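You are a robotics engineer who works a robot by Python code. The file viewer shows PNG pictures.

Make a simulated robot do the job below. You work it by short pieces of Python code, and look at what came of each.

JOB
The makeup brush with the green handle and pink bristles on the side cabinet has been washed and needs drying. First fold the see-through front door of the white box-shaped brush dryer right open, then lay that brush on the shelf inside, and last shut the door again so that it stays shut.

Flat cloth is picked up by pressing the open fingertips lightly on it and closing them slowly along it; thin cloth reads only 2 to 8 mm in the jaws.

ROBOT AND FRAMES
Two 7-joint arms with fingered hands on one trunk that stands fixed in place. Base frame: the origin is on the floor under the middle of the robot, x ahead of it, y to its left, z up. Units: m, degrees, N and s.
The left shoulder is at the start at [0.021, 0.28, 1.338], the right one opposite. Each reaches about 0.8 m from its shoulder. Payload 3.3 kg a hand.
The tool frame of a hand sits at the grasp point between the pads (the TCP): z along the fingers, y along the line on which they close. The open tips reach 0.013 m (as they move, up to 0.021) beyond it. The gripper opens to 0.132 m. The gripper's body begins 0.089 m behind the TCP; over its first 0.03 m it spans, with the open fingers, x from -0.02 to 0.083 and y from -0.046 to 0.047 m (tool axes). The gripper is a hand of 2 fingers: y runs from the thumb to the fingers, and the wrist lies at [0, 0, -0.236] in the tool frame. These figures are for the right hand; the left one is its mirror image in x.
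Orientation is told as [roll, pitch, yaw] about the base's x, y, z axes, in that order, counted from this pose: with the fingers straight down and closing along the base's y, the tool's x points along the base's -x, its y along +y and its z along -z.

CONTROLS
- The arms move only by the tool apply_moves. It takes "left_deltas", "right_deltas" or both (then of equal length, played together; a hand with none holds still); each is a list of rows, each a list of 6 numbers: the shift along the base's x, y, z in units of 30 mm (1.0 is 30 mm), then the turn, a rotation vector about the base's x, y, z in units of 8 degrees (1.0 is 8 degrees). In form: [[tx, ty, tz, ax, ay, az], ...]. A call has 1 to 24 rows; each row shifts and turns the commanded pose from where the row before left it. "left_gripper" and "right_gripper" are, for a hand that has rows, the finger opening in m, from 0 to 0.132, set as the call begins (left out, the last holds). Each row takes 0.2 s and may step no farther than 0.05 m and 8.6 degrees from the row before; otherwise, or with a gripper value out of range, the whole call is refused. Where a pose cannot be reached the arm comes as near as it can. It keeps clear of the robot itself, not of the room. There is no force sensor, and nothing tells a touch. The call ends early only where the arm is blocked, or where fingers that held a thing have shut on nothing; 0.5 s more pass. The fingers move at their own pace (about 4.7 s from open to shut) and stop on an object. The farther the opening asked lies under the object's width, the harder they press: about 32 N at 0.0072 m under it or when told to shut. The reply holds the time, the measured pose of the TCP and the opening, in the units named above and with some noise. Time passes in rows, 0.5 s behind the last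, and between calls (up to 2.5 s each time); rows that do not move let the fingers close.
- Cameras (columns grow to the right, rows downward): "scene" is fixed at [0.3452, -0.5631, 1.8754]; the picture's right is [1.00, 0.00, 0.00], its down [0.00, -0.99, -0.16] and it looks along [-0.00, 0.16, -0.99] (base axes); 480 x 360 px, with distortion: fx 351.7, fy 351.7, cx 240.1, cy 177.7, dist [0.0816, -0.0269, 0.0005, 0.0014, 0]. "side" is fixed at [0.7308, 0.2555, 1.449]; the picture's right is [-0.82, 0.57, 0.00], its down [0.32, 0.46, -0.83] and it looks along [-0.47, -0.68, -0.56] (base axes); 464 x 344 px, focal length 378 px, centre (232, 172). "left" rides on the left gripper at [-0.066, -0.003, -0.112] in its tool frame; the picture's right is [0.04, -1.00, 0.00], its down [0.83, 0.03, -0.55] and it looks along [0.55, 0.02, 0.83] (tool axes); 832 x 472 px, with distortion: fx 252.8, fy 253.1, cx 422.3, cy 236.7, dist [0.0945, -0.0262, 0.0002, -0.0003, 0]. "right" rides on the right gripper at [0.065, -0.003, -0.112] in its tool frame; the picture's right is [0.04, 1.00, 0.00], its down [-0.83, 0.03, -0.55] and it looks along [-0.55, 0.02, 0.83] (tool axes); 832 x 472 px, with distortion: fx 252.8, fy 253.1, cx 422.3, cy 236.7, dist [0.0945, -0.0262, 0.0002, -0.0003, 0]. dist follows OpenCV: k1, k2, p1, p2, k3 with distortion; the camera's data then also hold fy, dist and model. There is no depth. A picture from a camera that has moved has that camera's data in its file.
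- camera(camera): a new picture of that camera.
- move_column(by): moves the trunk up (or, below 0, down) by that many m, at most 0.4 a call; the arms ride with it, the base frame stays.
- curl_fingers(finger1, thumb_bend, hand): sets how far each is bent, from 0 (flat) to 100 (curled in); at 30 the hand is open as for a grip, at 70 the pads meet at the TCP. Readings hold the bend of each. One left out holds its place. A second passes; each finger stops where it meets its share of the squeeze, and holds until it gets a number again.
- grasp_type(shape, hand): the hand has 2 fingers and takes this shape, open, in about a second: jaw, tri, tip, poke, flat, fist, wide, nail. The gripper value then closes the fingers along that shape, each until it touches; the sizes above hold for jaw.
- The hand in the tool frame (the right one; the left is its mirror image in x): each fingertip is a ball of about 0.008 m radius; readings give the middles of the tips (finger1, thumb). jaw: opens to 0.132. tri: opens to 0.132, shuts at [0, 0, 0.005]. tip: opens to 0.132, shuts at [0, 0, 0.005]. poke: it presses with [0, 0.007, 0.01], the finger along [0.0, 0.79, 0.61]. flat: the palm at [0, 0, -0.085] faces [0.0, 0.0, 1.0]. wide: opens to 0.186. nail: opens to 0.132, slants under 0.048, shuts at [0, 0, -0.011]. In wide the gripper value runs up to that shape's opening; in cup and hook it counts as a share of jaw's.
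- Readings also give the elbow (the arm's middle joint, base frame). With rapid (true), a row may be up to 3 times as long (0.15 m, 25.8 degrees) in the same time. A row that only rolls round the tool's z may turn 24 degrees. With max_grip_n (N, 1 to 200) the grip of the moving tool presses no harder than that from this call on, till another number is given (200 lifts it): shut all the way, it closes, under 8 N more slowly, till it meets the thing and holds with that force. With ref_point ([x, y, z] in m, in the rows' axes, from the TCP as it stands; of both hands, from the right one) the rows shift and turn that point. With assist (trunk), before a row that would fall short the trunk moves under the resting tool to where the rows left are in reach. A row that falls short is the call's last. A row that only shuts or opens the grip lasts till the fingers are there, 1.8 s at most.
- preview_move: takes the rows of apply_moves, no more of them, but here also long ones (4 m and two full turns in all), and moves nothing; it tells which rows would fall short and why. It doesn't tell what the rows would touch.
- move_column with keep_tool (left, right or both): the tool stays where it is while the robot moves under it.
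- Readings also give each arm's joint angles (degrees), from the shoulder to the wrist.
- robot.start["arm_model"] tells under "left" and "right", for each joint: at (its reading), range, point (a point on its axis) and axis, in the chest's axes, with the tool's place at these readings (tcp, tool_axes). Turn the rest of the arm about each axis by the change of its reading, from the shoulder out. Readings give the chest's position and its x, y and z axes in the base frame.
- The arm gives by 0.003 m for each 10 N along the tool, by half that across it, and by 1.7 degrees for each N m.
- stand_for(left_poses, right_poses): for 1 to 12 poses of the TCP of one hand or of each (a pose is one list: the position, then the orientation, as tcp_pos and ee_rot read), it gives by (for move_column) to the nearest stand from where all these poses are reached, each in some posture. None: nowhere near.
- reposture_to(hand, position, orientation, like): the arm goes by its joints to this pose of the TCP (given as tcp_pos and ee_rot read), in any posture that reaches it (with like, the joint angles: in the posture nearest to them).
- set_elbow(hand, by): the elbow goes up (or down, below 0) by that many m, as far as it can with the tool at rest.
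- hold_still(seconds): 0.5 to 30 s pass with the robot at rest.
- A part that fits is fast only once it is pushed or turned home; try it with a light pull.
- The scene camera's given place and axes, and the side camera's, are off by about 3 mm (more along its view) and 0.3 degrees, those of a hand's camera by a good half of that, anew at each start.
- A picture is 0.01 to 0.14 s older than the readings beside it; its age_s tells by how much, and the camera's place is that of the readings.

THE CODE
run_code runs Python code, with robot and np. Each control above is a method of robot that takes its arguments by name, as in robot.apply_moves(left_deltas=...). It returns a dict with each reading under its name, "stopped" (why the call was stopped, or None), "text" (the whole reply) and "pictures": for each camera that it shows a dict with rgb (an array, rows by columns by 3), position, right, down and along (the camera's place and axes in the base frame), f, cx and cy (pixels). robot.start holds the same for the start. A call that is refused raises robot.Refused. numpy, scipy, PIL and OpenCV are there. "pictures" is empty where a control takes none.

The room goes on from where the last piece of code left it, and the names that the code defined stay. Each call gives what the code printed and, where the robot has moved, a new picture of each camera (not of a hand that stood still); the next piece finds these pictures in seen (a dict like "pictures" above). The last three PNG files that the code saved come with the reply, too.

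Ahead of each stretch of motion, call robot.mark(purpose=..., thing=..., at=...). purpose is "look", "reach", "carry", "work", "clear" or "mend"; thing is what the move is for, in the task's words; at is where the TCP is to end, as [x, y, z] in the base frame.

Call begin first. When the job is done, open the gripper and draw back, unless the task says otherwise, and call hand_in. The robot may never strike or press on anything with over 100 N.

Request:
begin()

```text
The code runs in /workdir/runs/start0.
clock: 0.0
left_tcp_pos: [0.2824, -0.0336, 1.1809]
left_ee_rot: [0.0, -0.1, 0.0]
left_width: 0.132
left_shape: jaw
left_bend: [30.0, 30.0]
left_fingertips: [[-0.0004, 0.0743, 0.0057], [0.0006, -0.0746, 0.0046]]
left_joint angles: [122.6, -14.8, -89.9, 86.8, -82.7, 31.5, -76.3]
left_elbow: [0.2527, 0.1808, 1.4848]
right_tcp_pos: [0.3087, -0.3818, 1.0997]
right_ee_rot: [0.0, 0.0, -0.1]
right_width: 0.1317
right_shape: jaw
right_bend: [30.0, 30.0]
right_fingertips: [[-0.0001, 0.0738, 0.0052], [-0.0001, -0.0741, 0.005]]
right_joint angles: [-34.0, 130.2, 28.9, 125.7, -60.6, 18.7, 62.5]
right_elbow: [0.1503, -0.4954, 1.4904]
trunk travel left (down, up): [-0.619, 0.142]
chest position: [0.0052, -0.0017, 1.3367]
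chest axes: [[1.0, 0.0, -0.0066], [0.0, 1.0, 0.0022], [0.0066, -0.0022, 1.0]]
at 0 s; pictures: scene, right, left, side
```

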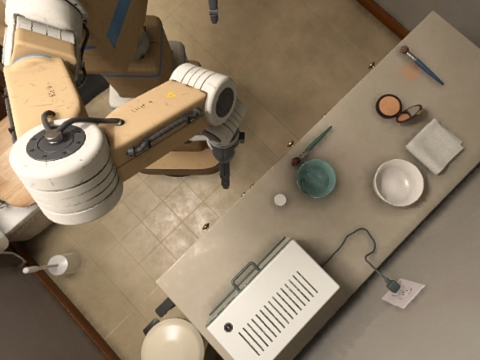

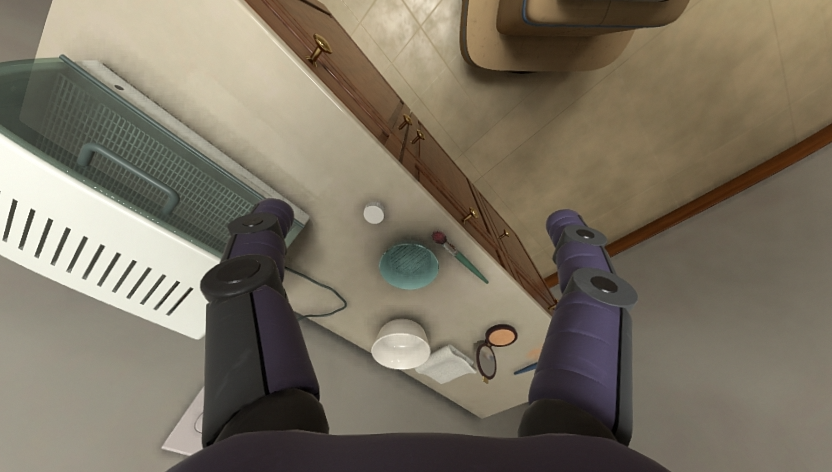

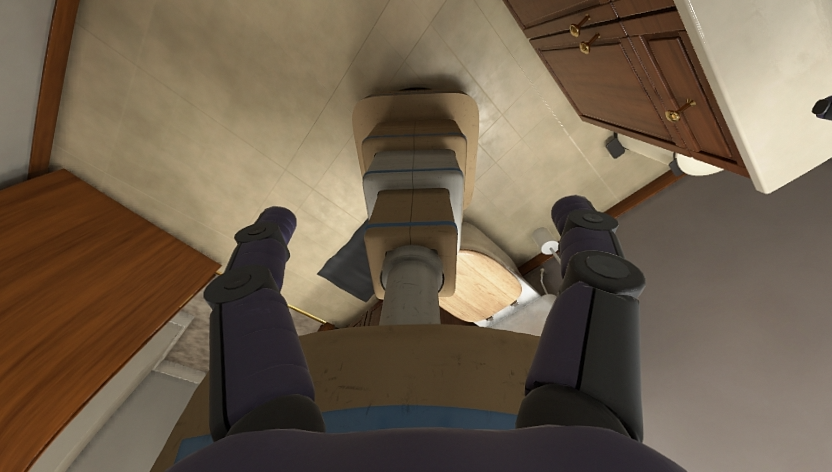

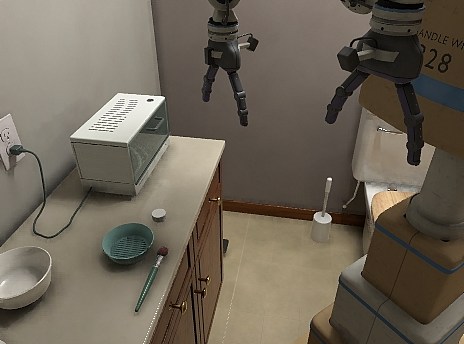

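```python
import numpy as np, cv2, json
from PIL import Image
S=robot.start
print(S.keys())
for k,v in S['pictures'].items():
    print(k,{a:(b if a!='rgb' else b.shape) for a,b in v.items()})
print(json.dumps(S['arm_model'],default=lambda o:o.tolist()))
def crop(p,box,s,name):
    im=Image.fromarray(p['rgb']).crop(box); im=im.resize((im.width*s,im.height*s),Image.BICUBIC); im.save(name)
P0=S['pictures']
crop(P0['scene'],(190,220,360,360),6,'a.png')
crop(P0['side'],(55,80,195,210),7,'b.png')
crop(P0['right'],(0,30,340,350),3,'c.png')
```

```text
dict_keys(['stopped', 'text', 'clock', 'left_tcp_pos', 'left_ee_rot', 'left_width', 'left_shape', 'left_bend', 'left_fingertips', 'left_joint angles', 'left_elbow', 'right_tcp_pos', 'right_ee_rot', 'right_width', 'right_shape', 'right_bend', 'right_fingertips', 'right_joint angles', 'right_elbow', 'trunk travel left (down, up)', 'chest position', 'chest axes', 'pictures', 'arm_model'])
scene {'position': array([ 0.3452, -0.5631,  1.8754]), 'right': array([1.    , 0.0039, 0.    ]), 'down': array([ 0.0039, -0.9871, -0.1599]), 'along': array([-6.000e-04,  1.599e-01, -9.871e-01]), 'f': 351.7, 'cx': 240.1, 'cy': 177.7, 'fy': 351.7, 'dist': array([ 0.0816, -0.0269,  0.0005,  0.0014,  0.    ]), 'model': 'radial', 'age_s': 0.041, 'rgb': (360, 480, 3)}
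right {'position': array([ 0.2424, -0.3836,  1.2102]), 'right': array([-4.070e-02,  9.992e-01, -2.000e-04]), 'down': array([0.8329, 0.0341, 0.5525]), 'along': array([ 0.5521,  0.0223, -0.8335]), 'f': 252.8, 'cx': 422.3, 'cy': 236.7, 'fy': 253.1, 'dist': array([ 0.0945, -0.0262,  0.0002, -0.0003,  0.    ]), 'model': 'radial', 'age_s': 0.036, 'rgb': (472, 832, 3)}
left {'position': array([ 0.3482, -0.0363,  1.2928]), 'right': array([-0.0415, -0.9992,  0.0011]), 'down': array([-0.8319,  0.0352,  0.5538]), 'along': array([-0.5534,  0.022 , -0.8327]), 'f': 252.8, 'cx': 422.3, 'cy': 236.7, 'fy': 253.1, 'dist': array([ 0.0945, -0.0262,  0.0002, -0.0003,  0.    ]), 'model': 'radial', 'age_s': 0.019, 'rgb': (472, 832, 3)}
side {'position': array([0.7308, 0.2555, 1.449 ]), 'right': array([-0.8225,  0.5688,  0.    ]), 'down': array([ 0.3185,  0.4605, -0.8285]), 'along': array([-0.4713, -0.6814, -0.5599]), 'f': 378.1, 'cx': 232.0, 'cy': 172.0, 'age_s': 0.026, 'rgb': (344, 464, 3)}
{"left": {"at": [122.64, -14.77, -89.95, 86.78, -82.7, 31.54, -76.34], "range": [[-66.0, 170.0], [-23.0, 147.0], [-147.0, 147.0], [2.0, 144.0], [-84.0, 84.0], [-115.0, 115.0], [-172.0, 172.0]], "point": [[0.0159, 0.2171, 0.0005], [0.0159, 0.2831, 0.0003], [0.0869, 0.2609, 0.0462], [0.2465, 0.1818, 0.1493], [0.2364, -0.0179, 0.1434], [0.2729, -0.0269, 0.0834], [0.2734, -0.0271, 0.0284]], "axis": [[0.0, -1.0, 0.0022], [-0.5419, 0.0018, 0.8404], [-0.8126, 0.2539, -0.5246], [0.5418, -0.0027, -0.8405], [-0.8234, 0.1991, -0.5314], [0.2363, 0.9717, -0.002], [-0.009, 0.0042, 1.0]], "slides": [false, false, false, false, false, false, false], "tcp": [0.275, -0.0279, -0.1529], "tool_axes": [[-1.0, 0.0001, -0.009], [0.0001, 1.0, -0.0042], [0.009, -0.0042, -1.0]]}, "right": {"at": [-34.03, 130.25, 28.9, 125.74, -60.63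, 18.75, 62.53], "range": [[-66.0, 170.0], [-23.0, 147.0], [-147.0, 147.0], [2.0, 144.0], [-84.0, 84.0], [-115.0, 115.0], [-172.0, 172.0]], "point": [[0.0159, -0.2113, 0.0014], [0.0159, -0.2773, 0.0015], [0.0474, -0.3439, 0.0486], [0.1471, -0.4904, 0.1531], [0.2791, -0.3645, 0.0709], [0.2998, -0.3753, 0.0041], [0.3003, -0.3755, -0.0509]], "axis": [[0.0, -1.0, 0.0022], [-0.8304, 0.0012, 0.5572], [0.36, -0.7621, 0.5382], [-0.029, 0.5674, 0.8229], [0.8369, -0.4364, 0.3304], [0.4621, 0.8868, 0.0008], [0.0088, -0.0037, -1.0]], "slides": [false, false, false, false, false, false, false], "tcp": [0.3019, -0.3761, -0.2322], "tool_axes": [[-1.0, 0.001, -0.0088], [0.001, 1.0, -0.0037], [0.0088, -0.0037, -1.0]]}}
at 0 s; pictures: a.png, b.png, c.png
```

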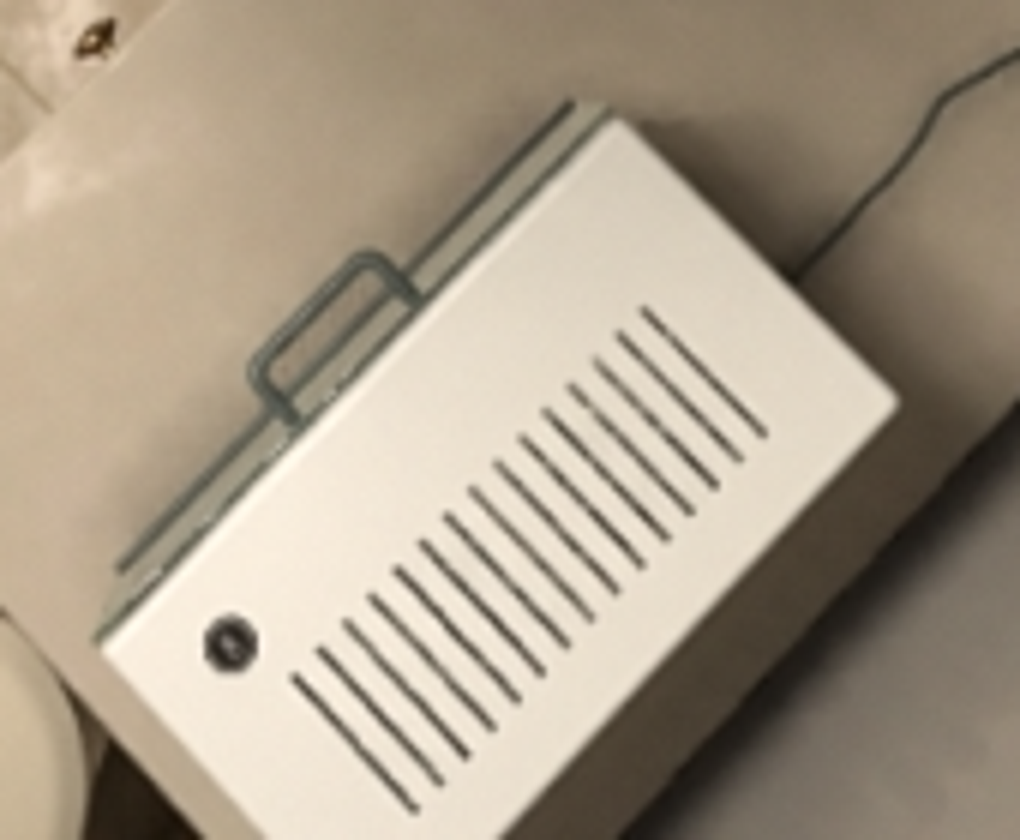

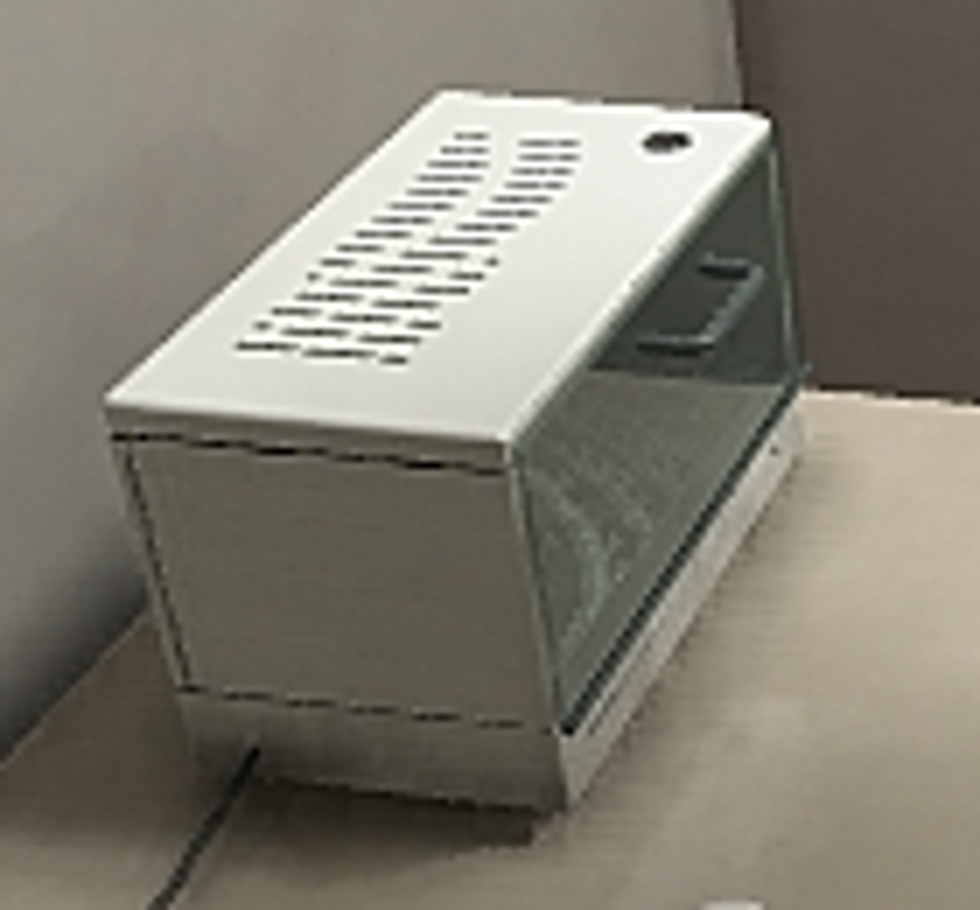

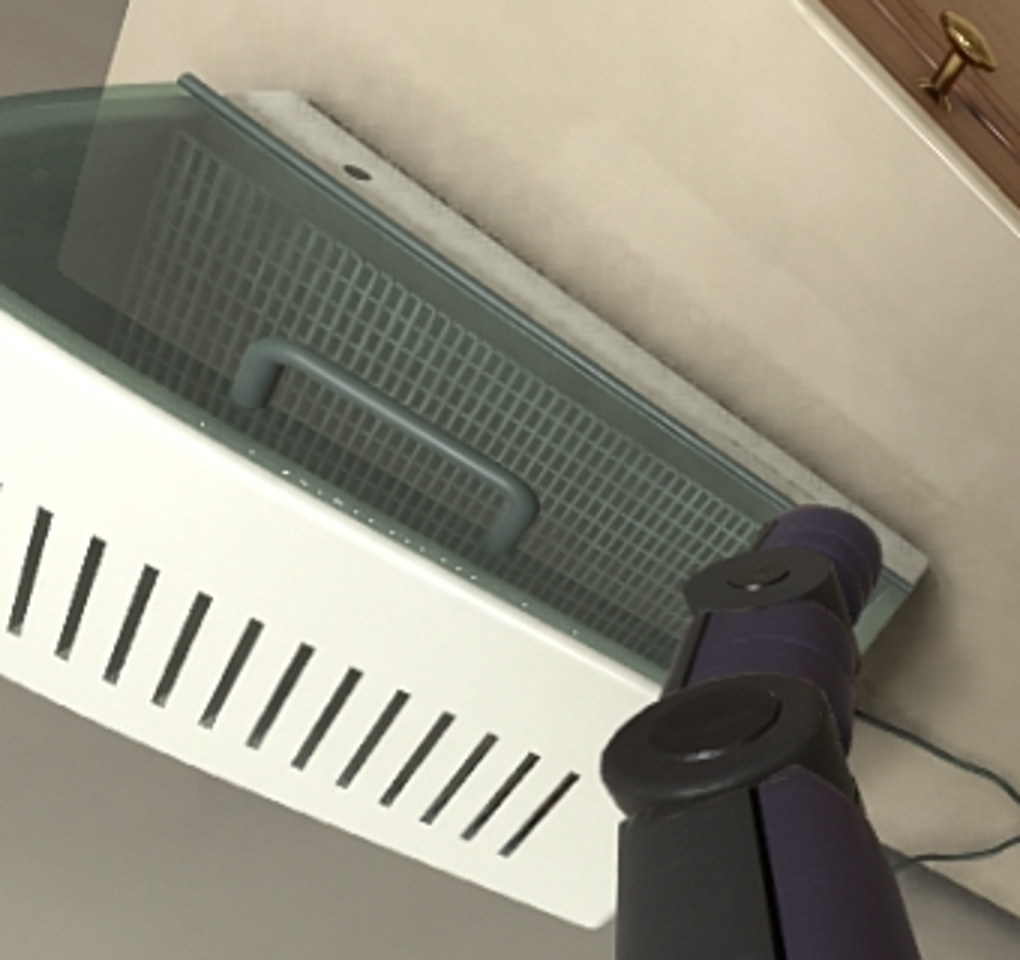

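```python
from scipy.spatial.transform import Rotation as Rot
def Kof(p): return np.array([[p['f'],0,p['cx']],[0,p.get('fy',p['f']),p['cy']],[0,0,1.]])
def Dof(p): return np.array(p.get('dist',np.zeros(5)),float)
def Rof(p): return np.stack([p['right'],p['down'],p['along']],1).astype(float)
def ray(p,uv):
    n=cv2.undistortPointsIter(np.array([[uv]],float),Kof(p),Dof(p),None,None,(3,100,1e-9))[0,0]
    d=Rof(p)@np.array([n[0],n[1],1]); return np.array(p['position'],float),d/np.linalg.norm(d)
def proj(p,X):
    X=np.atleast_2d(X).astype(float); c=(X-p['position'])@Rof(p)
    return cv2.projectPoints(c,np.zeros(3),np.zeros(3),Kof(p),Dof(p))[0][:,0]
def tri(obs):
    A=np.zeros((3,3));b=np.zeros(3)
    for p,uv in obs:
        o,d=ray(p,uv);M=np.eye(3)-np.outer(d,d);A+=M;b+=M@o
    X=np.linalg.solve(A,b)
    return X,[np.round(proj(p,X)[0]-uv,1) for p,uv in obs]
def onz(p,uv,z):
    o,d=ray(p,uv);return o+d*(z-o[2])/d[2]
def c2(uv,box,s): return ((uv[0]+.5)/s-.5+box[0],(uv[1]+.5)/s-.5+box[1])
np.set_printoptions(precision=4,suppress=True,linewidth=150)
sc=lambda u,v:(P0['scene'],c2((u,v),(190,220),6))
sd=lambda u,v:(P0['side'],c2((u,v),(55,80),7))
rt=lambda u,v:(P0['right'],c2((u,v),(0,30),3))
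pts={'topFR':[sc(620,117),sd(507,443)],
'topBR':[sc(900,402),sd(105,402),rt(597,930)],
'topFL':[sc(102,650),sd(772,118)],
'button':[sc(231,643),sd(666,141)],
'hingeL':[sc(119,572),sd(806,370),rt(184,79)],
'hingeR':[sc(572,102),sd(567,730),rt(908,587)],
'handleLcorner':[sc(253,372),sd(757,269),rt(268,347)],
'handleRcorner':[sc(369,256),sd(708,345),rt(528,495)],
'handleLroot':[sc(295,422),sd(703,266),rt(248,395)],
'handleRroot':[sc(418,300),sd(642,340),rt(497,545)],
'botFR':[sd(567,808),rt(930,563)],
'botFL':[sd(803,458),rt(295,92)],
}
for k,o in pts.items(): print(k,*tri(o))
crop(P0['scene'],(260,110,360,220),9,'a.png')
crop(P0['side'],(90,195,200,325),7,'b.png')
crop(P0['right'],(350,185,510,305),6,'c.png')
```

```text
topFR [ 0.4774 -0.5728  0.9793] [array([0.1, 0. ]), array([ 0.1, -0. ])]
topBR [ 0.5867 -0.6857  0.9767] [array([-0.3,  0.4]), array([0.6, 0.8]), array([-0.8,  2. ])]
topFL [ 0.2679 -0.7809  0.9813] [array([0.7, 0.3]), array([ 0.6, -0. ])]
button [ 0.3196 -0.7779  0.9839] [array([0.9, 0.5]), array([ 0.8, -0. ])]
hingeL [ 0.2621 -0.7803  0.8514] [array([0.1, 0.6]), array([1.2, 0.3]), array([0.3, 3.1])]
hingeR [ 0.472  -0.5703  0.8499] [array([-0.5,  1. ]), array([1.2, 0.6]), array([0.6, 2.7])]
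handleLcorner [ 0.3249 -0.6795  0.9615] [array([0.1, 0.8]), array([1.3, 0.5]), array([0.3, 3.6])]
handleRcorner [ 0.3716 -0.632   0.9593] [array([-0.6,  0.4]), array([0.8, 0.8]), array([-1.1,  3.4])]
handleLroot [ 0.3414 -0.6991  0.9589] [array([-0.3,  0.6]), array([1. , 0.7]), array([-0.7,  3.7])]
handleRroot [ 0.3917 -0.6501  0.9598] [array([-0.8,  0.6]), array([0.7, 0.8]), array([-0.3,  3.6])]
botFR [ 0.4766 -0.5768  0.8101] [array([0.8, 0.5]), array([-1.1,  1. ])]
botFL [ 0.2656 -0.7945  0.7977] [array([0.3, 0.2]), array([-0.8,  0.5])]
at 0 s; pictures: a.png, b.png, c.png
```

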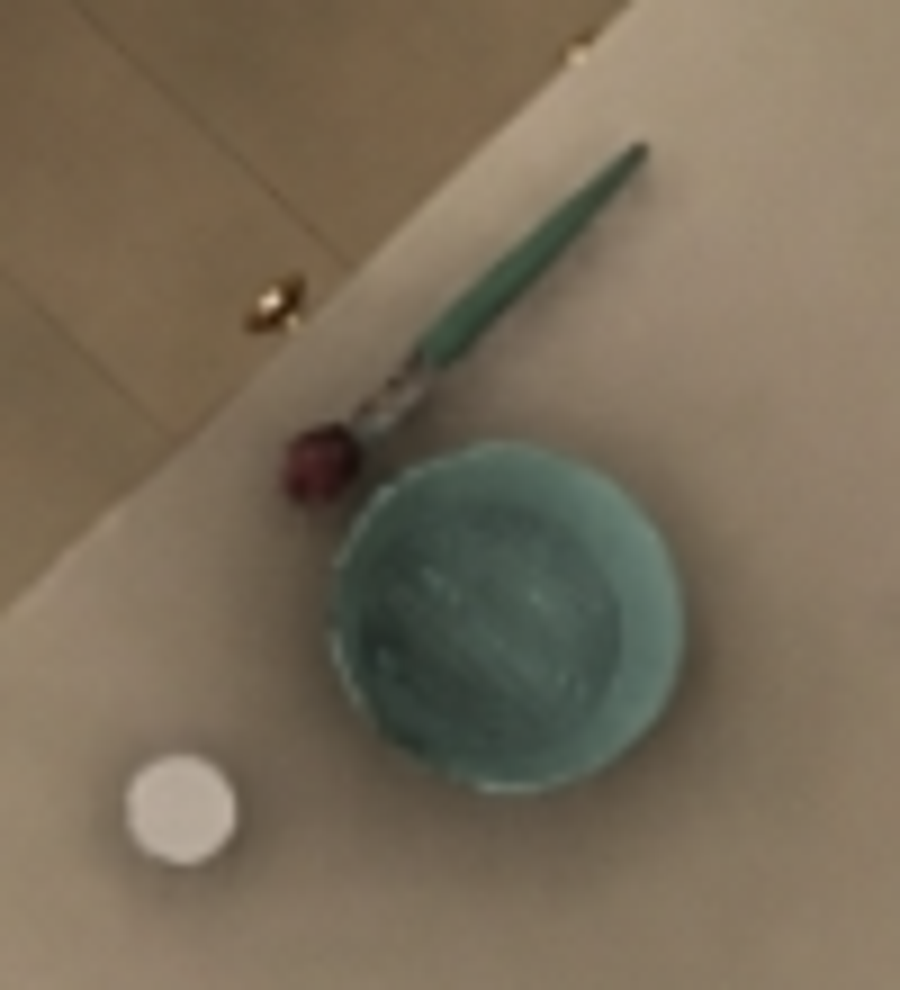

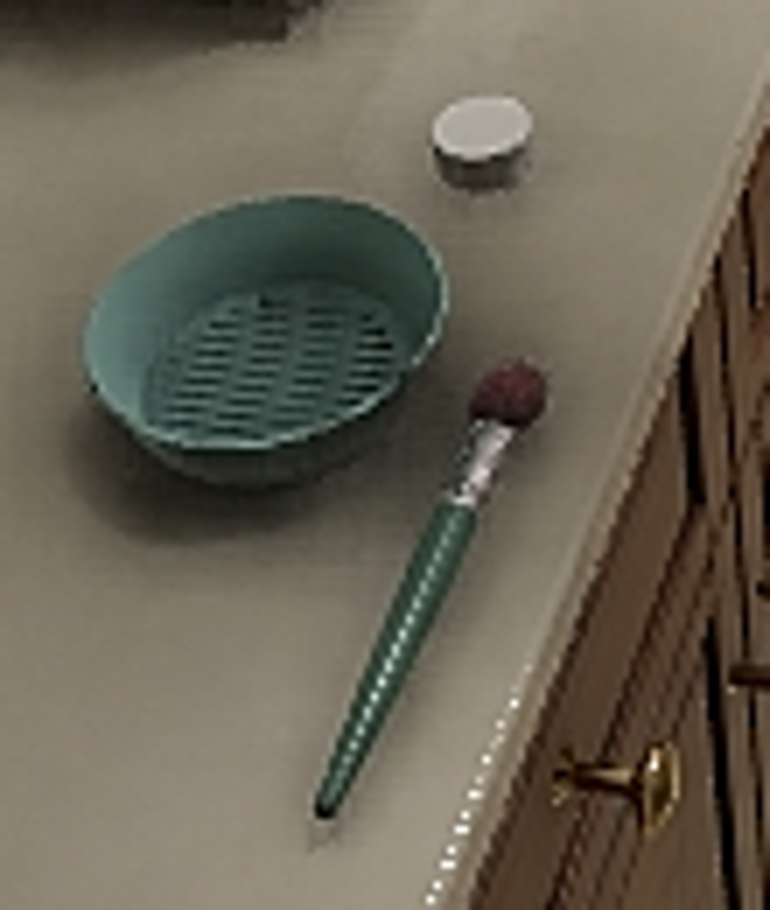

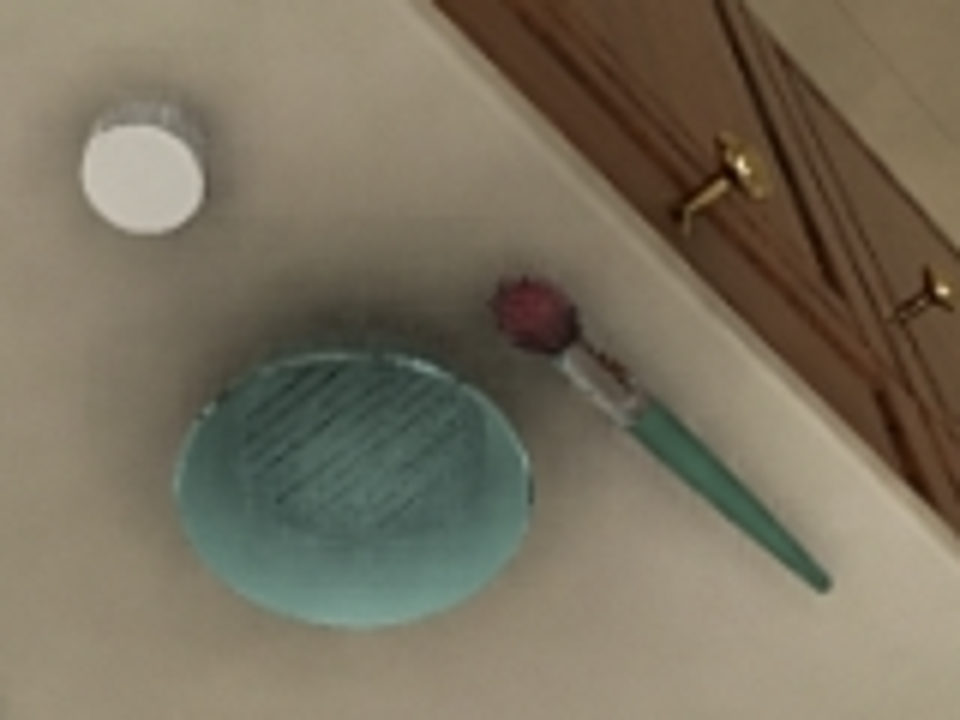

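```python
sc2=lambda u,v:(P0['scene'],c2((u,v),(260,110),9))
sd2=lambda u,v:(P0['side'],c2((u,v),(90,195),7))
rt2=lambda u,v:(P0['right'],c2((u,v),(350,185),6))
pts.update({'btip':[sc2(645,146),sd2(324,815),rt2(828,589)],
'bferr':[sc2(432,358),sd2(460,505),rt2(641,415)],
'bneck':[sc2(358,432),sd2(497,424),rt2(565,349)],
'bhead':[sc2(321,465),sd2(509,395),rt2(535,315)],
'jar':[sc2(181,809),sd2(483,127),rt2(143,179)],
'bowl':[sc2(508,616),sd2(265,322),rt2(353,488)],
'cabcorner':[(P0['scene'],(155.5,281)),(P0['side'],(225,140.5)),(P0['left'],(766,193))],
})
U=np.array([1,1,0])/2**.5; N=np.array([-1,1,0])/2**.5; Z=np.array([0,0,1.])
X={k:tri(o)[0] for k,o in pts.items()}
O=(X['hingeL']+X['hingeR'])/2; O[2]=0
loc=lambda x:np.array([(x-O)@U,(x-O)@N,x[2]])
for k,o in pts.items(): print(k,X[k],loc(X[k]),tri(o)[1])
print(O)
for uv in [(155.5,281),(260,178),(330,110),(433,10)]: print(loc(onz(P0['scene'],uv,0.80)))
# average several pictures for noise
def avg(cam,n=6):
    ps=[robot.camera(camera=cam)['pictures'][cam] for i in range(n)]
    p=dict(ps[-1]); p['rgb']=np.mean([q['rgb'] for q in ps],0).round().astype(np.uint8)
    for k in ['position','right','down','along']: p[k]=np.mean([q[k] for q in ps],0)
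    return p
r=robot.camera(camera='right'); print(r['text']); print({a:b for a,b in r['pictures']['right'].items() if a!='rgb'})
```

```text
topFR [ 0.4774 -0.5728  0.9793] [ 0.1504 -0.0056  0.9793] [array([0.1, 0. ]), array([ 0.1, -0. ])]
topBR [ 0.5867 -0.6857  0.9767] [ 0.1479 -0.1627  0.9767] [array([-0.3,  0.4]), array([0.6, 0.8]), array([-0.8,  2. ])]
topFL [ 0.2679 -0.7809  0.9813] [-0.1448 -0.0046  0.9813] [array([0.7, 0.3]), array([ 0.6, -0. ])]
button [ 0.3196 -0.7779  0.9839] [-0.1061 -0.039   0.9839] [array([0.9, 0.5]), array([ 0.8, -0. ])]
hingeL [ 0.2621 -0.7803  0.8514] [-0.1485 -0.0001  0.8514] [array([0.1, 0.6]), array([1.2, 0.3]), array([0.3, 3.1])]
hingeR [ 0.472  -0.5703  0.8499] [0.1485 0.0001 0.8499] [array([-0.5,  1. ]), array([1.2, 0.6]), array([0.6, 2.7])]
handleLcorner [ 0.3249 -0.6795  0.9615] [-0.0328  0.0268  0.9615] [array([0.1, 0.8]), array([1.3, 0.5]), array([0.3, 3.6])]
handleRcorner [ 0.3716 -0.632   0.9593] [0.0338 0.0274 0.9593] [array([-0.6,  0.4]), array([0.8, 0.8]), array([-1.1,  3.4])]
handleLroot [ 0.3414 -0.6991  0.9589] [-0.035   0.0013  0.9589] [array([-0.3,  0.6]), array([1. , 0.7]), array([-0.7,  3.7])]
handleRroot [ 0.3917 -0.6501  0.9598] [0.0352 0.0004 0.9598] [array([-0.8,  0.6]), array([0.7, 0.8]), array([-0.3,  3.6])]
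botFR [ 0.4766 -0.5768  0.8101] [ 0.1471 -0.0078  0.8101] [array([0.8, 0.5]), array([-1.1,  1. ])]
botFL [ 0.2656 -0.7945  0.7977] [-0.156  -0.0126  0.7977] [array([0.3, 0.2]), array([-0.8,  0.5])]
btip [ 0.6244 -0.2275  0.8103] [0.4987 0.1347 0.8103] [array([-1.1,  0.7]), array([0.1, 1. ]), array([0.2, 1.8])]
bferr [ 0.5469 -0.304   0.8157] [0.3897 0.1354 0.8157] [array([-1.6,  0.6]), array([-0. ,  1.1]), array([0. , 2.5])]
bneck [ 0.5219 -0.3302  0.8144] [0.3535 0.1345 0.8144] [array([-1.5,  0.8]), array([-0.1,  0.9]), array([0.5, 2.3])]
bhead [ 0.5108 -0.3411  0.812 ] [0.338  0.1346 0.812 ] [array([-1. ,  0.7]), array([0.6, 0.8]), array([0.2, 2.3])]
jar [ 0.4616 -0.46    0.8206] [0.2191 0.0854 0.8206] [array([-0.6,  0.7]), array([0.8, 0.5]), array([0.2, 2.1])]
bowl [ 0.5687 -0.397   0.8314] [0.3393 0.0542 0.8314] [array([-1.,  1.]), array([0.8, 1. ]), array([0.3, 2.5])]
cabcorner [ 0.0991 -0.6957  0.8062] [-0.2039  0.1751  0.8062] [array([-0.1,  0.1]), array([0.8, 0.6]), array([ 2.7, -0.5])]
[ 0.367  -0.6753  0.    ]
[-0.205   0.1756  0.8   ]
[0.2297 0.1744 0.8   ]
[0.5419 0.1722 0.8   ]
[1.0164 0.1698 0.8   ]
taken
{'position': array([ 0.2424, -0.3836,  1.2102]), 'right': array([-0.0407,  0.9992, -0.0002]), 'down': array([0.8329, 0.0341, 0.5525]), 'along': array([ 0.5521,  0.0223, -0.8335]), 'f': 252.8, 'cx': 422.3, 'cy': 236.7, 'fy': 253.1, 'dist': array([ 0.0945, -0.0262,  0.0002, -0.0003,  0.    ]), 'model': 'radial', 'age_s': 0.036}
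at 0 s; pictures: none, as the robot has not moved
```

```python
crop(P0['side'],(180,0,280,140),7,'a.png')
crop(P0['side'],(310,0,450,175),6,'b.png')
crop(P0['right'],(60,125,200,235),8,'c.png')
```

```text
at 0 s; pictures: a.png, b.png, c.png
```

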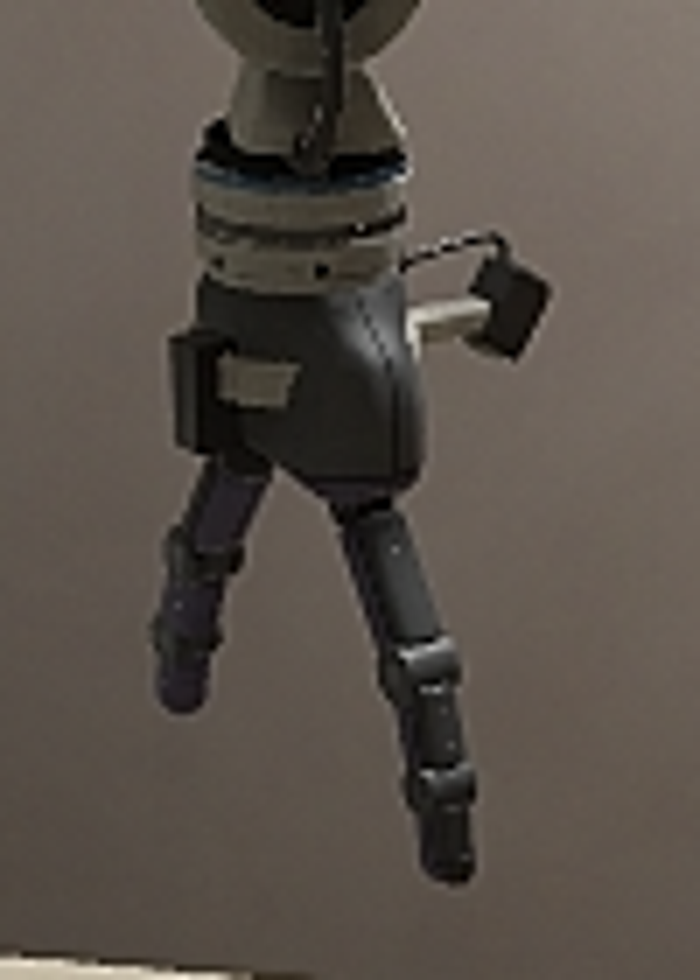

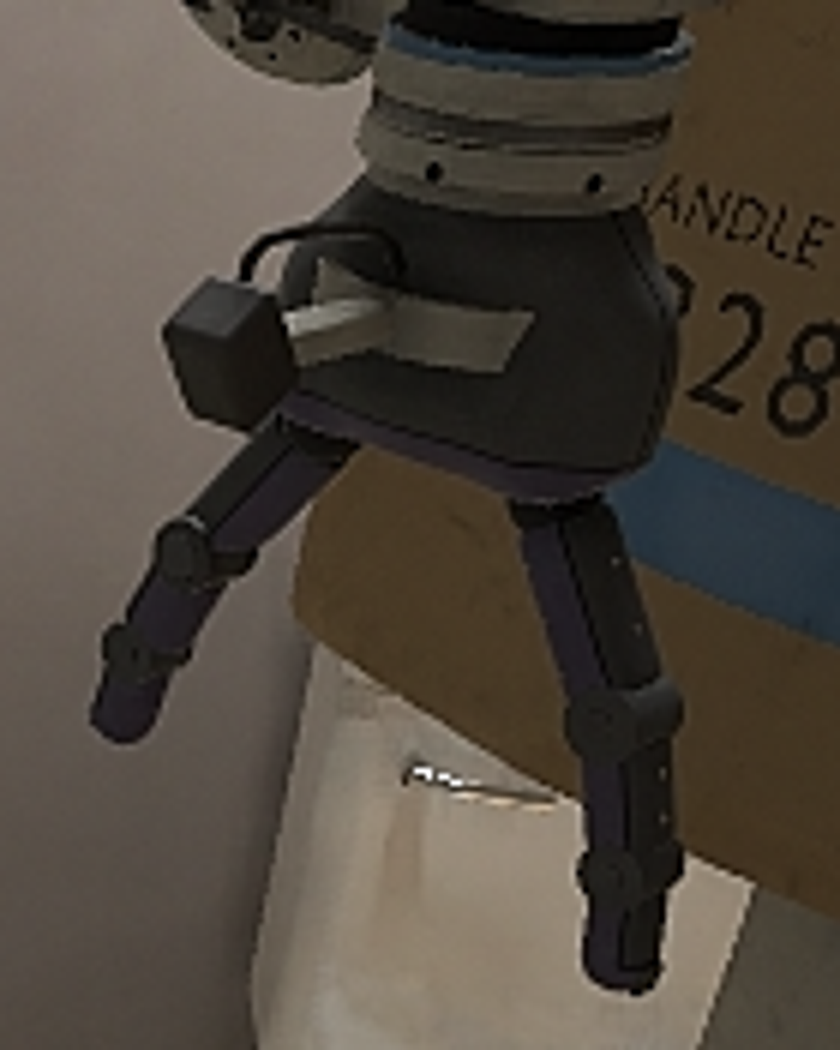

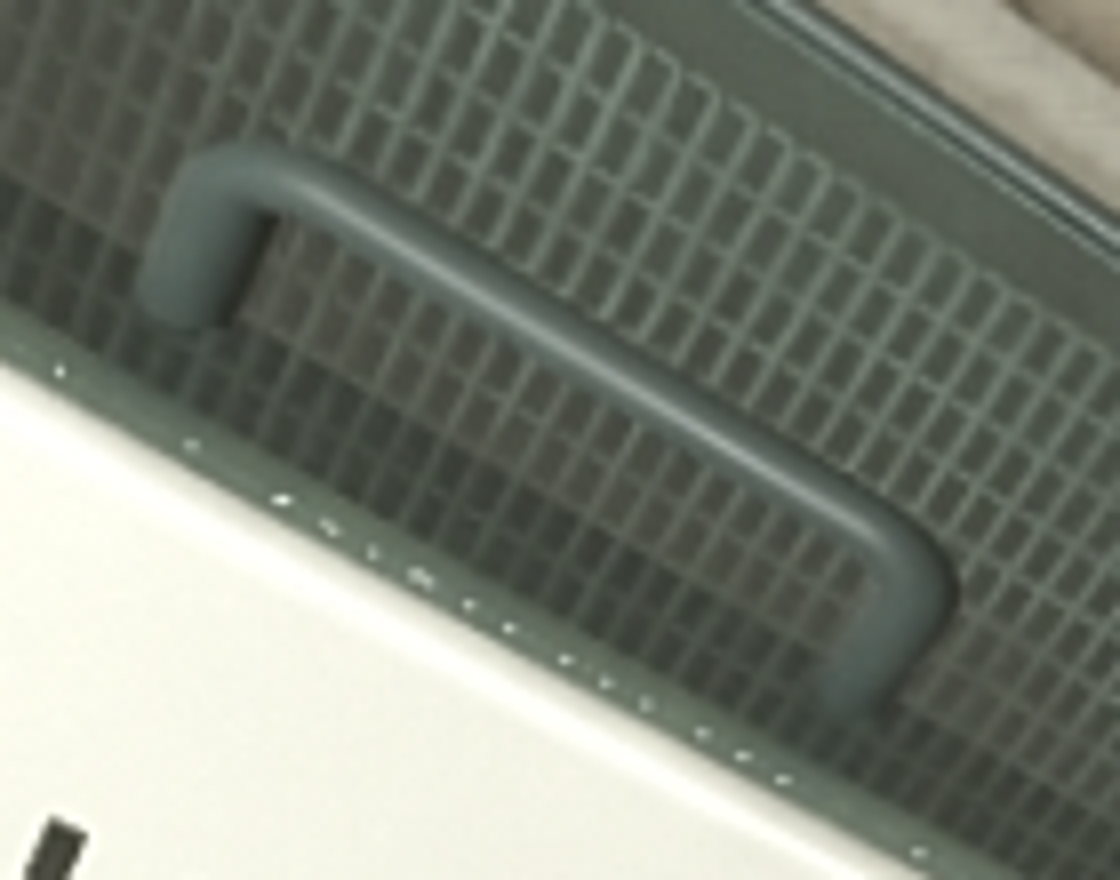

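```python
from scipy.optimize import least_squares
AM=S['arm_model']['right']; q0=np.array(AM['at']); RNG=np.array(AM['range']); PT=np.array(AM['point']); AX=np.array(AM['axis']); AX/=np.linalg.norm(AX,axis=1)[:,None]
CH=np.array(S['chest position']); CA=np.array(S['chest axes']).T
def fk(q,dz=0):
    R=np.eye(3);t=np.zeros(3);js=[]
    for i in range(7):
        js.append(R@PT[i]+t)
        Ri=Rot.from_rotvec(AX[i]*np.radians(q[i]-q0[i])).as_matrix()
        t=R@(PT[i]-Ri@PT[i])+t;R=R@Ri
    c=CH+[0,0,dz]
    return CA@(R@np.array(AM['tcp'])+t)+c, CA@R@np.array(AM['tool_axes']).T, np.array(js)@CA.T+c
print(fk(q0))
def ik(p,R,qi,dz=0,w=2e-5):
    def f(q):
        a,b,_=fk(q,dz); return np.r_[a-p,0.2*Rot.from_matrix(b@R.T).as_rotvec(),w*(q-qi)]
    s=least_squares(f,np.clip(qi,RNG[:,0]+2.1,RNG[:,1]-2.1),bounds=(RNG[:,0]+2,RNG[:,1]-2))
    return s.x,np.linalg.norm(s.fun[:6])
R0=np.diag([-1.,1,-1])
def rpy2R(e): return Rot.from_euler('xyz',e,degrees=True).as_matrix()@R0
def R2rpy(R): return Rot.from_matrix(R@R0.T).as_euler('xyz',degrees=True)
W=lambda u,n,z:O+u*U+n*N+z*Z
def Rdoor(th,sg=1):
    t=np.radians(th); z=-N*np.cos(t)-Z*np.sin(t); y=sg*U; return np.stack([np.cross(y,z),y,z],1)
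def Rbr(th):
    t=np.radians(th); z=-N*np.cos(t)-Z*np.sin(t); x=-U; return np.stack([x,np.cross(z,x),z],1)
def doorpt(phi,r=0.11,o=0.018):
    a=np.radians(phi); return W(0,r*np.sin(a)+o*np.cos(a),0.85+r*np.cos(a)-o*np.sin(a))
def interp(p0,Ra,p1,Rb,n):
    rv=Rot.from_matrix(Rb@Ra.T).as_rotvec()
    return [(p0+(p1-p0)*k/n,Rot.from_rotvec(rv*k/n).as_matrix()@Ra) for k in range(1,n+1)]
for sg in (1,-1):
  for dz in (0,):
    print('sg',sg,'dz',dz)
    q=q0.copy(); p,R,_=fk(q,dz)
    for a,b in interp(p,R,doorpt(0),Rdoor(75,sg),12): q,e=ik(a,b,q,dz)
    for phi in range(0,91,15):
        q,e=ik(doorpt(phi),Rdoor(75-phi*60/90,sg),q,dz); print(phi,q.round(0),round(e,4),fk(q,dz)[2][3],fk(q,dz)[2][5])
```

```text
(array([ 0.3056, -0.3773,  1.1017]), array([[-1.0001,  0.001 ,  0.0022],
       [ 0.001 ,  1.    , -0.0015],
       [-0.0022, -0.0015, -1.0001]]), array([[ 0.0211, -0.213 ,  1.3375],
       [ 0.0211, -0.279 ,  1.3375],
       [ 0.0529, -0.3457,  1.3842],
       [ 0.1533, -0.4924,  1.4878],
       [ 0.2848, -0.3664,  1.405 ],
       [ 0.305 , -0.377 ,  1.338 ],
       [ 0.3052, -0.3771,  1.283 ]]))
sg 1 dz 0
0 [-63. 113.  18.  74. -38.   9.  57.] 0.0 [ 0.1421 -0.5435  1.3696] [ 0.311  -0.6193  1.1883]
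15 [-52. 101.  15.  94. -38. -16.  55.] 0.0 [ 0.0854 -0.564   1.3534] [ 0.264  -0.5723  1.1658]
30 [-53.  89.  14. 105. -29. -38.  47.] 0.0 [ 0.041  -0.5703  1.3182] [ 0.2212 -0.5296  1.1298]
45 [-40.  76.  -7. 109.   1. -52.  18.] 0.0 [-0.0058 -0.5603  1.2617] [ 0.1848 -0.4932  1.0822]
60 [-30.  58. -25. 102.  41. -47. -20.] 0.0 [-0.0379 -0.5211  1.1841] [ 0.1564 -0.4648  1.025 ]
75 [-23.  44. -33.  87.  57. -32. -31.] 0.0 [-0.0423 -0.4722  1.1271] [ 0.1371 -0.4455  0.961 ]
90 [-14.  31. -35.  61.  63. -14. -27.] 0.0 [-0.0201 -0.4156  1.082 ] [ 0.1278 -0.4361  0.8932]
sg -1 dz 0
0 [ -59.  125.   -6.   77.  -17.   15. -108.] 0.0 [ 0.1748 -0.5207  1.397 ] [ 0.3111 -0.6193  1.1883]
15 [ -51.  121.  -12.   96.  -14.  -10. -107.] 0.0 [ 0.1517 -0.5315  1.4066] [ 0.264  -0.5722  1.1658]
30 [ -55.  117.  -13.  106.   -7.  -33. -111.] 0.0 [ 0.1407 -0.5414  1.3872] [ 0.2213 -0.5295  1.1298]
45 [ -64.   99.   -1.  110.    6.  -49. -136.] 0.0099 [ 0.076  -0.5663  1.3327] [ 0.1827 -0.5009  1.0934]
60 [  31.   74. -111.  101.   50.  -59. -170.] 0.0002 [ 0.0668 -0.5519  1.2425] [ 0.1566 -0.4648  1.0251]
75 [  35.   56. -136.   82.   76.  -68. -170.] 0.0 [ 0.1089 -0.5079  1.1778] [ 0.1372 -0.4454  0.961 ]
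90 [  24.   42. -133.   56.   73.  -74. -159.] 0.0 [ 0.0965 -0.4603  1.1206] [ 0.1279 -0.436   0.8932]
at 0 s; pictures: none, as the robot has not moved
```

```python
from scipy.interpolate import PchipInterpolator
from scipy.spatial.transform import Slerp
last=S
def cur(): return np.array(last['right_tcp_pos']),rpy2R(last['right_ee_rot'])
cmd=cur()
def rows_of(poses,start=None):
    p,R=start if start is not None else cmd; rows=[]
    for a,b in poses:
        rows.append([float(v) for v in np.r_[(a-p)/0.03,np.degrees(Rot.from_matrix(b@R.T).as_rotvec())/8]]);p,R=a,b
    return rows
def path(wps,start=None,v=0.032,w=7.0,ease=True):
    wps=[start if start is not None else cmd]+list(wps)
    s=[0]
    for (a,A),(b,B) in zip(wps,wps[1:]):
        s.append(s[-1]+max(np.linalg.norm(b-a)/v,np.degrees(Rot.from_matrix(B@A.T).magnitude())/w,1e-3))
    f=PchipInterpolator(s,np.array([a for a,_ in wps])); g=Slerp(s,Rot.from_matrix([A for _,A in wps]))
    n=int(np.ceil(s[-1]+(1.4 if ease else 0))); wt=np.ones(n)
    if ease and n>=3:
        wt[0]=0.55; wt[-1]=0.4
        if n>=5: wt[-2]=0.75
    ss=np.clip(np.cumsum(wt)/wt.sum()*s[-1],0,s[-1])
    return [(f(x),g(x).as_matrix()) for x in ss]
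def show(r):
    print('stopped',r['stopped'],'t',r['clock'],'loc',loc(np.array(r['right_tcp_pos'])),'rot',r['right_ee_rot'],'w',r['right_width'])
    print('  err',loc(np.array(r['right_tcp_pos']))-loc(cmd[0]),np.degrees(Rot.from_matrix(rpy2R(r['right_ee_rot'])@cmd[1].T).as_rotvec()).round(2),'q',r['right_joint angles'],'tips',r['right_fingertips'],r['right_bend'],'elbow',r['right_elbow'])
def go(poses,**kw):
    global last,cmd
    for i in range(0,len(poses),24):
        ch=poses[i:i+24]
        r=robot.apply_moves(right_deltas=rows_of(ch),**kw); last=r; cmd=ch[-1]; show(r)
        if r['stopped']: print(r['text']); cmd=cur(); break
    return r
def prev(poses,start=None):
    print(robot.preview_move(right_deltas=rows_of(poses,start))['text'])
Rg=Rdoor(80); pg=doorpt(0,o=0.017); pre=pg-Rg[:,2]*0.055
ps=path([(pre,Rg)])
prev([(pre,Rg)]+[(doorpt(a,o=0.017),Rdoor(80-a*68/90)) for a in range(0,91,10)])
print(len(ps))
```

```text
every row is in reach
right fingertips at the last pose, as now bent (base frame): [[0.344, -0.547, 0.833], [0.239, -0.651, 0.834]]
11
at 0 s; pictures: scene, side
```

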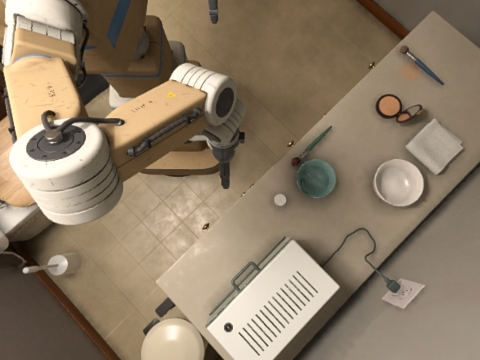

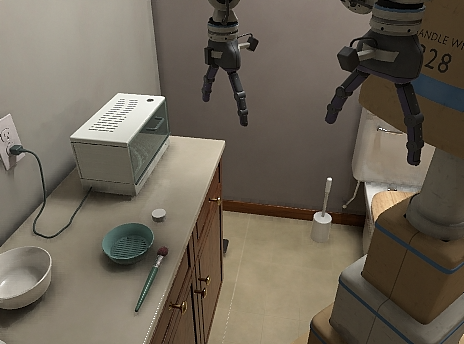

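```python
def mark(purpose,thing,at): robot.mark(purpose=purpose,thing=thing,at=[float(v) for v in at])
DOOR='see-through front door of the brush dryer'; BRUSH='makeup brush with the green handle and pink bristles'
mark('reach',DOOR,pg)
r=go(ps,right_gripper=0.105)
print(r['text'])
```

```text
stopped None t 3.3 loc [0.0006 0.0282 1.0156] rot [0.0, -10.1, -44.6] w 0.1036
  err [0.0006 0.0017 0.0014] [-0.07 -0.07  0.4 ] q [-46.8, 113.7, 13.2, 76.4, -50.9, 15.5, 52.8] tips [[0.0003, 0.0601, 0.0048], [0.0004, -0.0613, 0.005]] [38.0, 39.0] elbow [0.131, -0.5427, 1.4003]
clock: 3.3
left_tcp_pos: [0.2822, -0.0335, 1.1809]
left_ee_rot: [0.1, 0.0, 0.0]
left_width: 0.132
left_shape: jaw
left_bend: [30.0, 30.0]
left_fingertips: [[-0.0004, 0.0743, 0.0057], [0.0006, -0.0746, 0.0046]]
left_joint angles: [122.6, -14.5, -89.9, 87.1, -82.7, 31.5, -76.3]
left_elbow: [0.2541, 0.1798, 1.4854]
right_tcp_pos: [0.3475, -0.6549, 1.0156]
right_ee_rot: [0.0, -10.1, -44.6]
right_width: 0.1036
right_shape: jaw
right_bend: [38.0, 39.0]
right_fingertips: [[0.0003, 0.0601, 0.0048], [0.0004, -0.0613, 0.005]]
right_joint angles: [-46.8, 113.7, 13.2, 76.4, -50.9, 15.5, 52.8]
right_elbow: [0.131, -0.5427, 1.4003]
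right joints allow a turn about the tool's z of: [130.0, -270.0]
trunk travel left (down, up): [-0.619, 0.142]
chest position: [0.0034, -0.0033, 1.3375]
chest axes: [[1.0, 0.0, -0.0066], [0.0, 1.0, 0.003], [0.0066, -0.003, 1.0]]
at 3 s; pictures: scene, right, side
```

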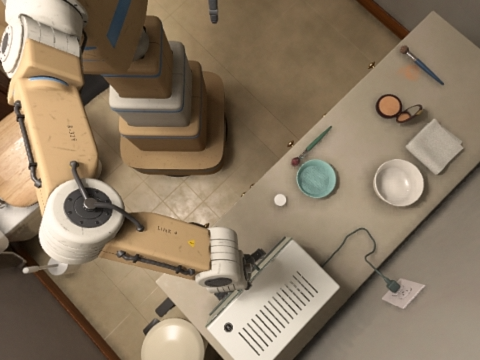

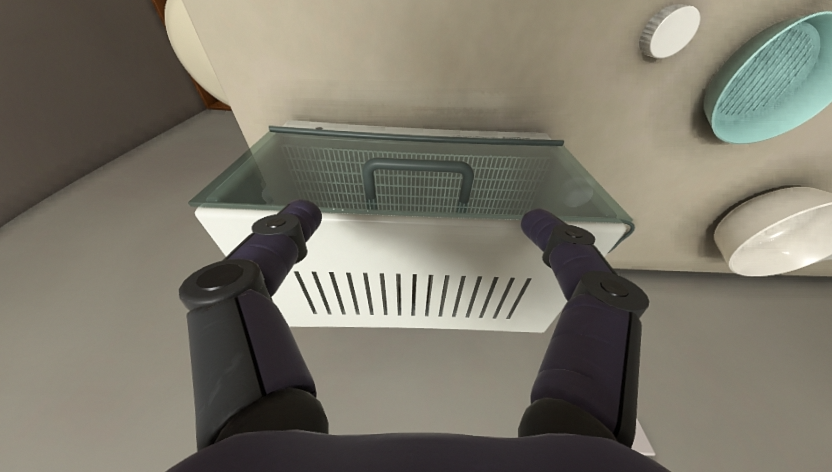

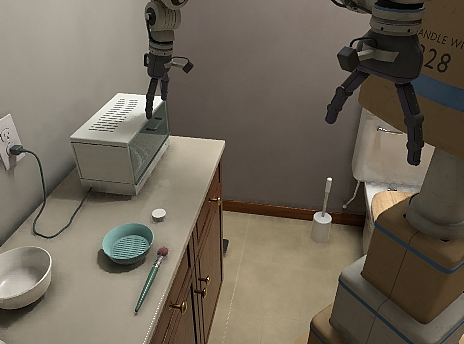

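```python
P1=dict(seen)
def over(p,box,s,name,pts3=(),lines=()):
    im=Image.fromarray(p['rgb']).crop(box); im=np.array(im.resize((im.width*s,im.height*s),Image.BICUBIC))
    f=lambda x:tuple(int(round(v)) for v in (proj(p,x)[0]-box[:2]+.5)*s-.5)
    for x in pts3: cv2.circle(im,f(x),3,(255,0,0),-1)
    for a,b in lines:
        qs=[f(a+(b-a)*t) for t in np.linspace(0,1,12)]
        for u,v in zip(qs,qs[1:]): cv2.line(im,u,v,(255,255,0),1)
    Image.fromarray(im).save(name)
def tips():
    p,R=cur(); return [p+R@np.array(t) for t in last['right_fingertips']]
ks=['hingeL','hingeR','handleLcorner','handleRcorner','handleLroot','handleRroot','topFL','topFR','topBR']
over(P1['right'],(180,100,430,320),5,'a.png',[X[k] for k in ks]+tips())
over(P1['right'],(410,100,660,340),5,'b.png',[X[k] for k in ks]+tips())
over(P1['side'],(110,50,210,200),7,'c.png',[X[k] for k in ks]+tips())
```

```text
at 3 s; pictures: a.png, b.png, c.png
```

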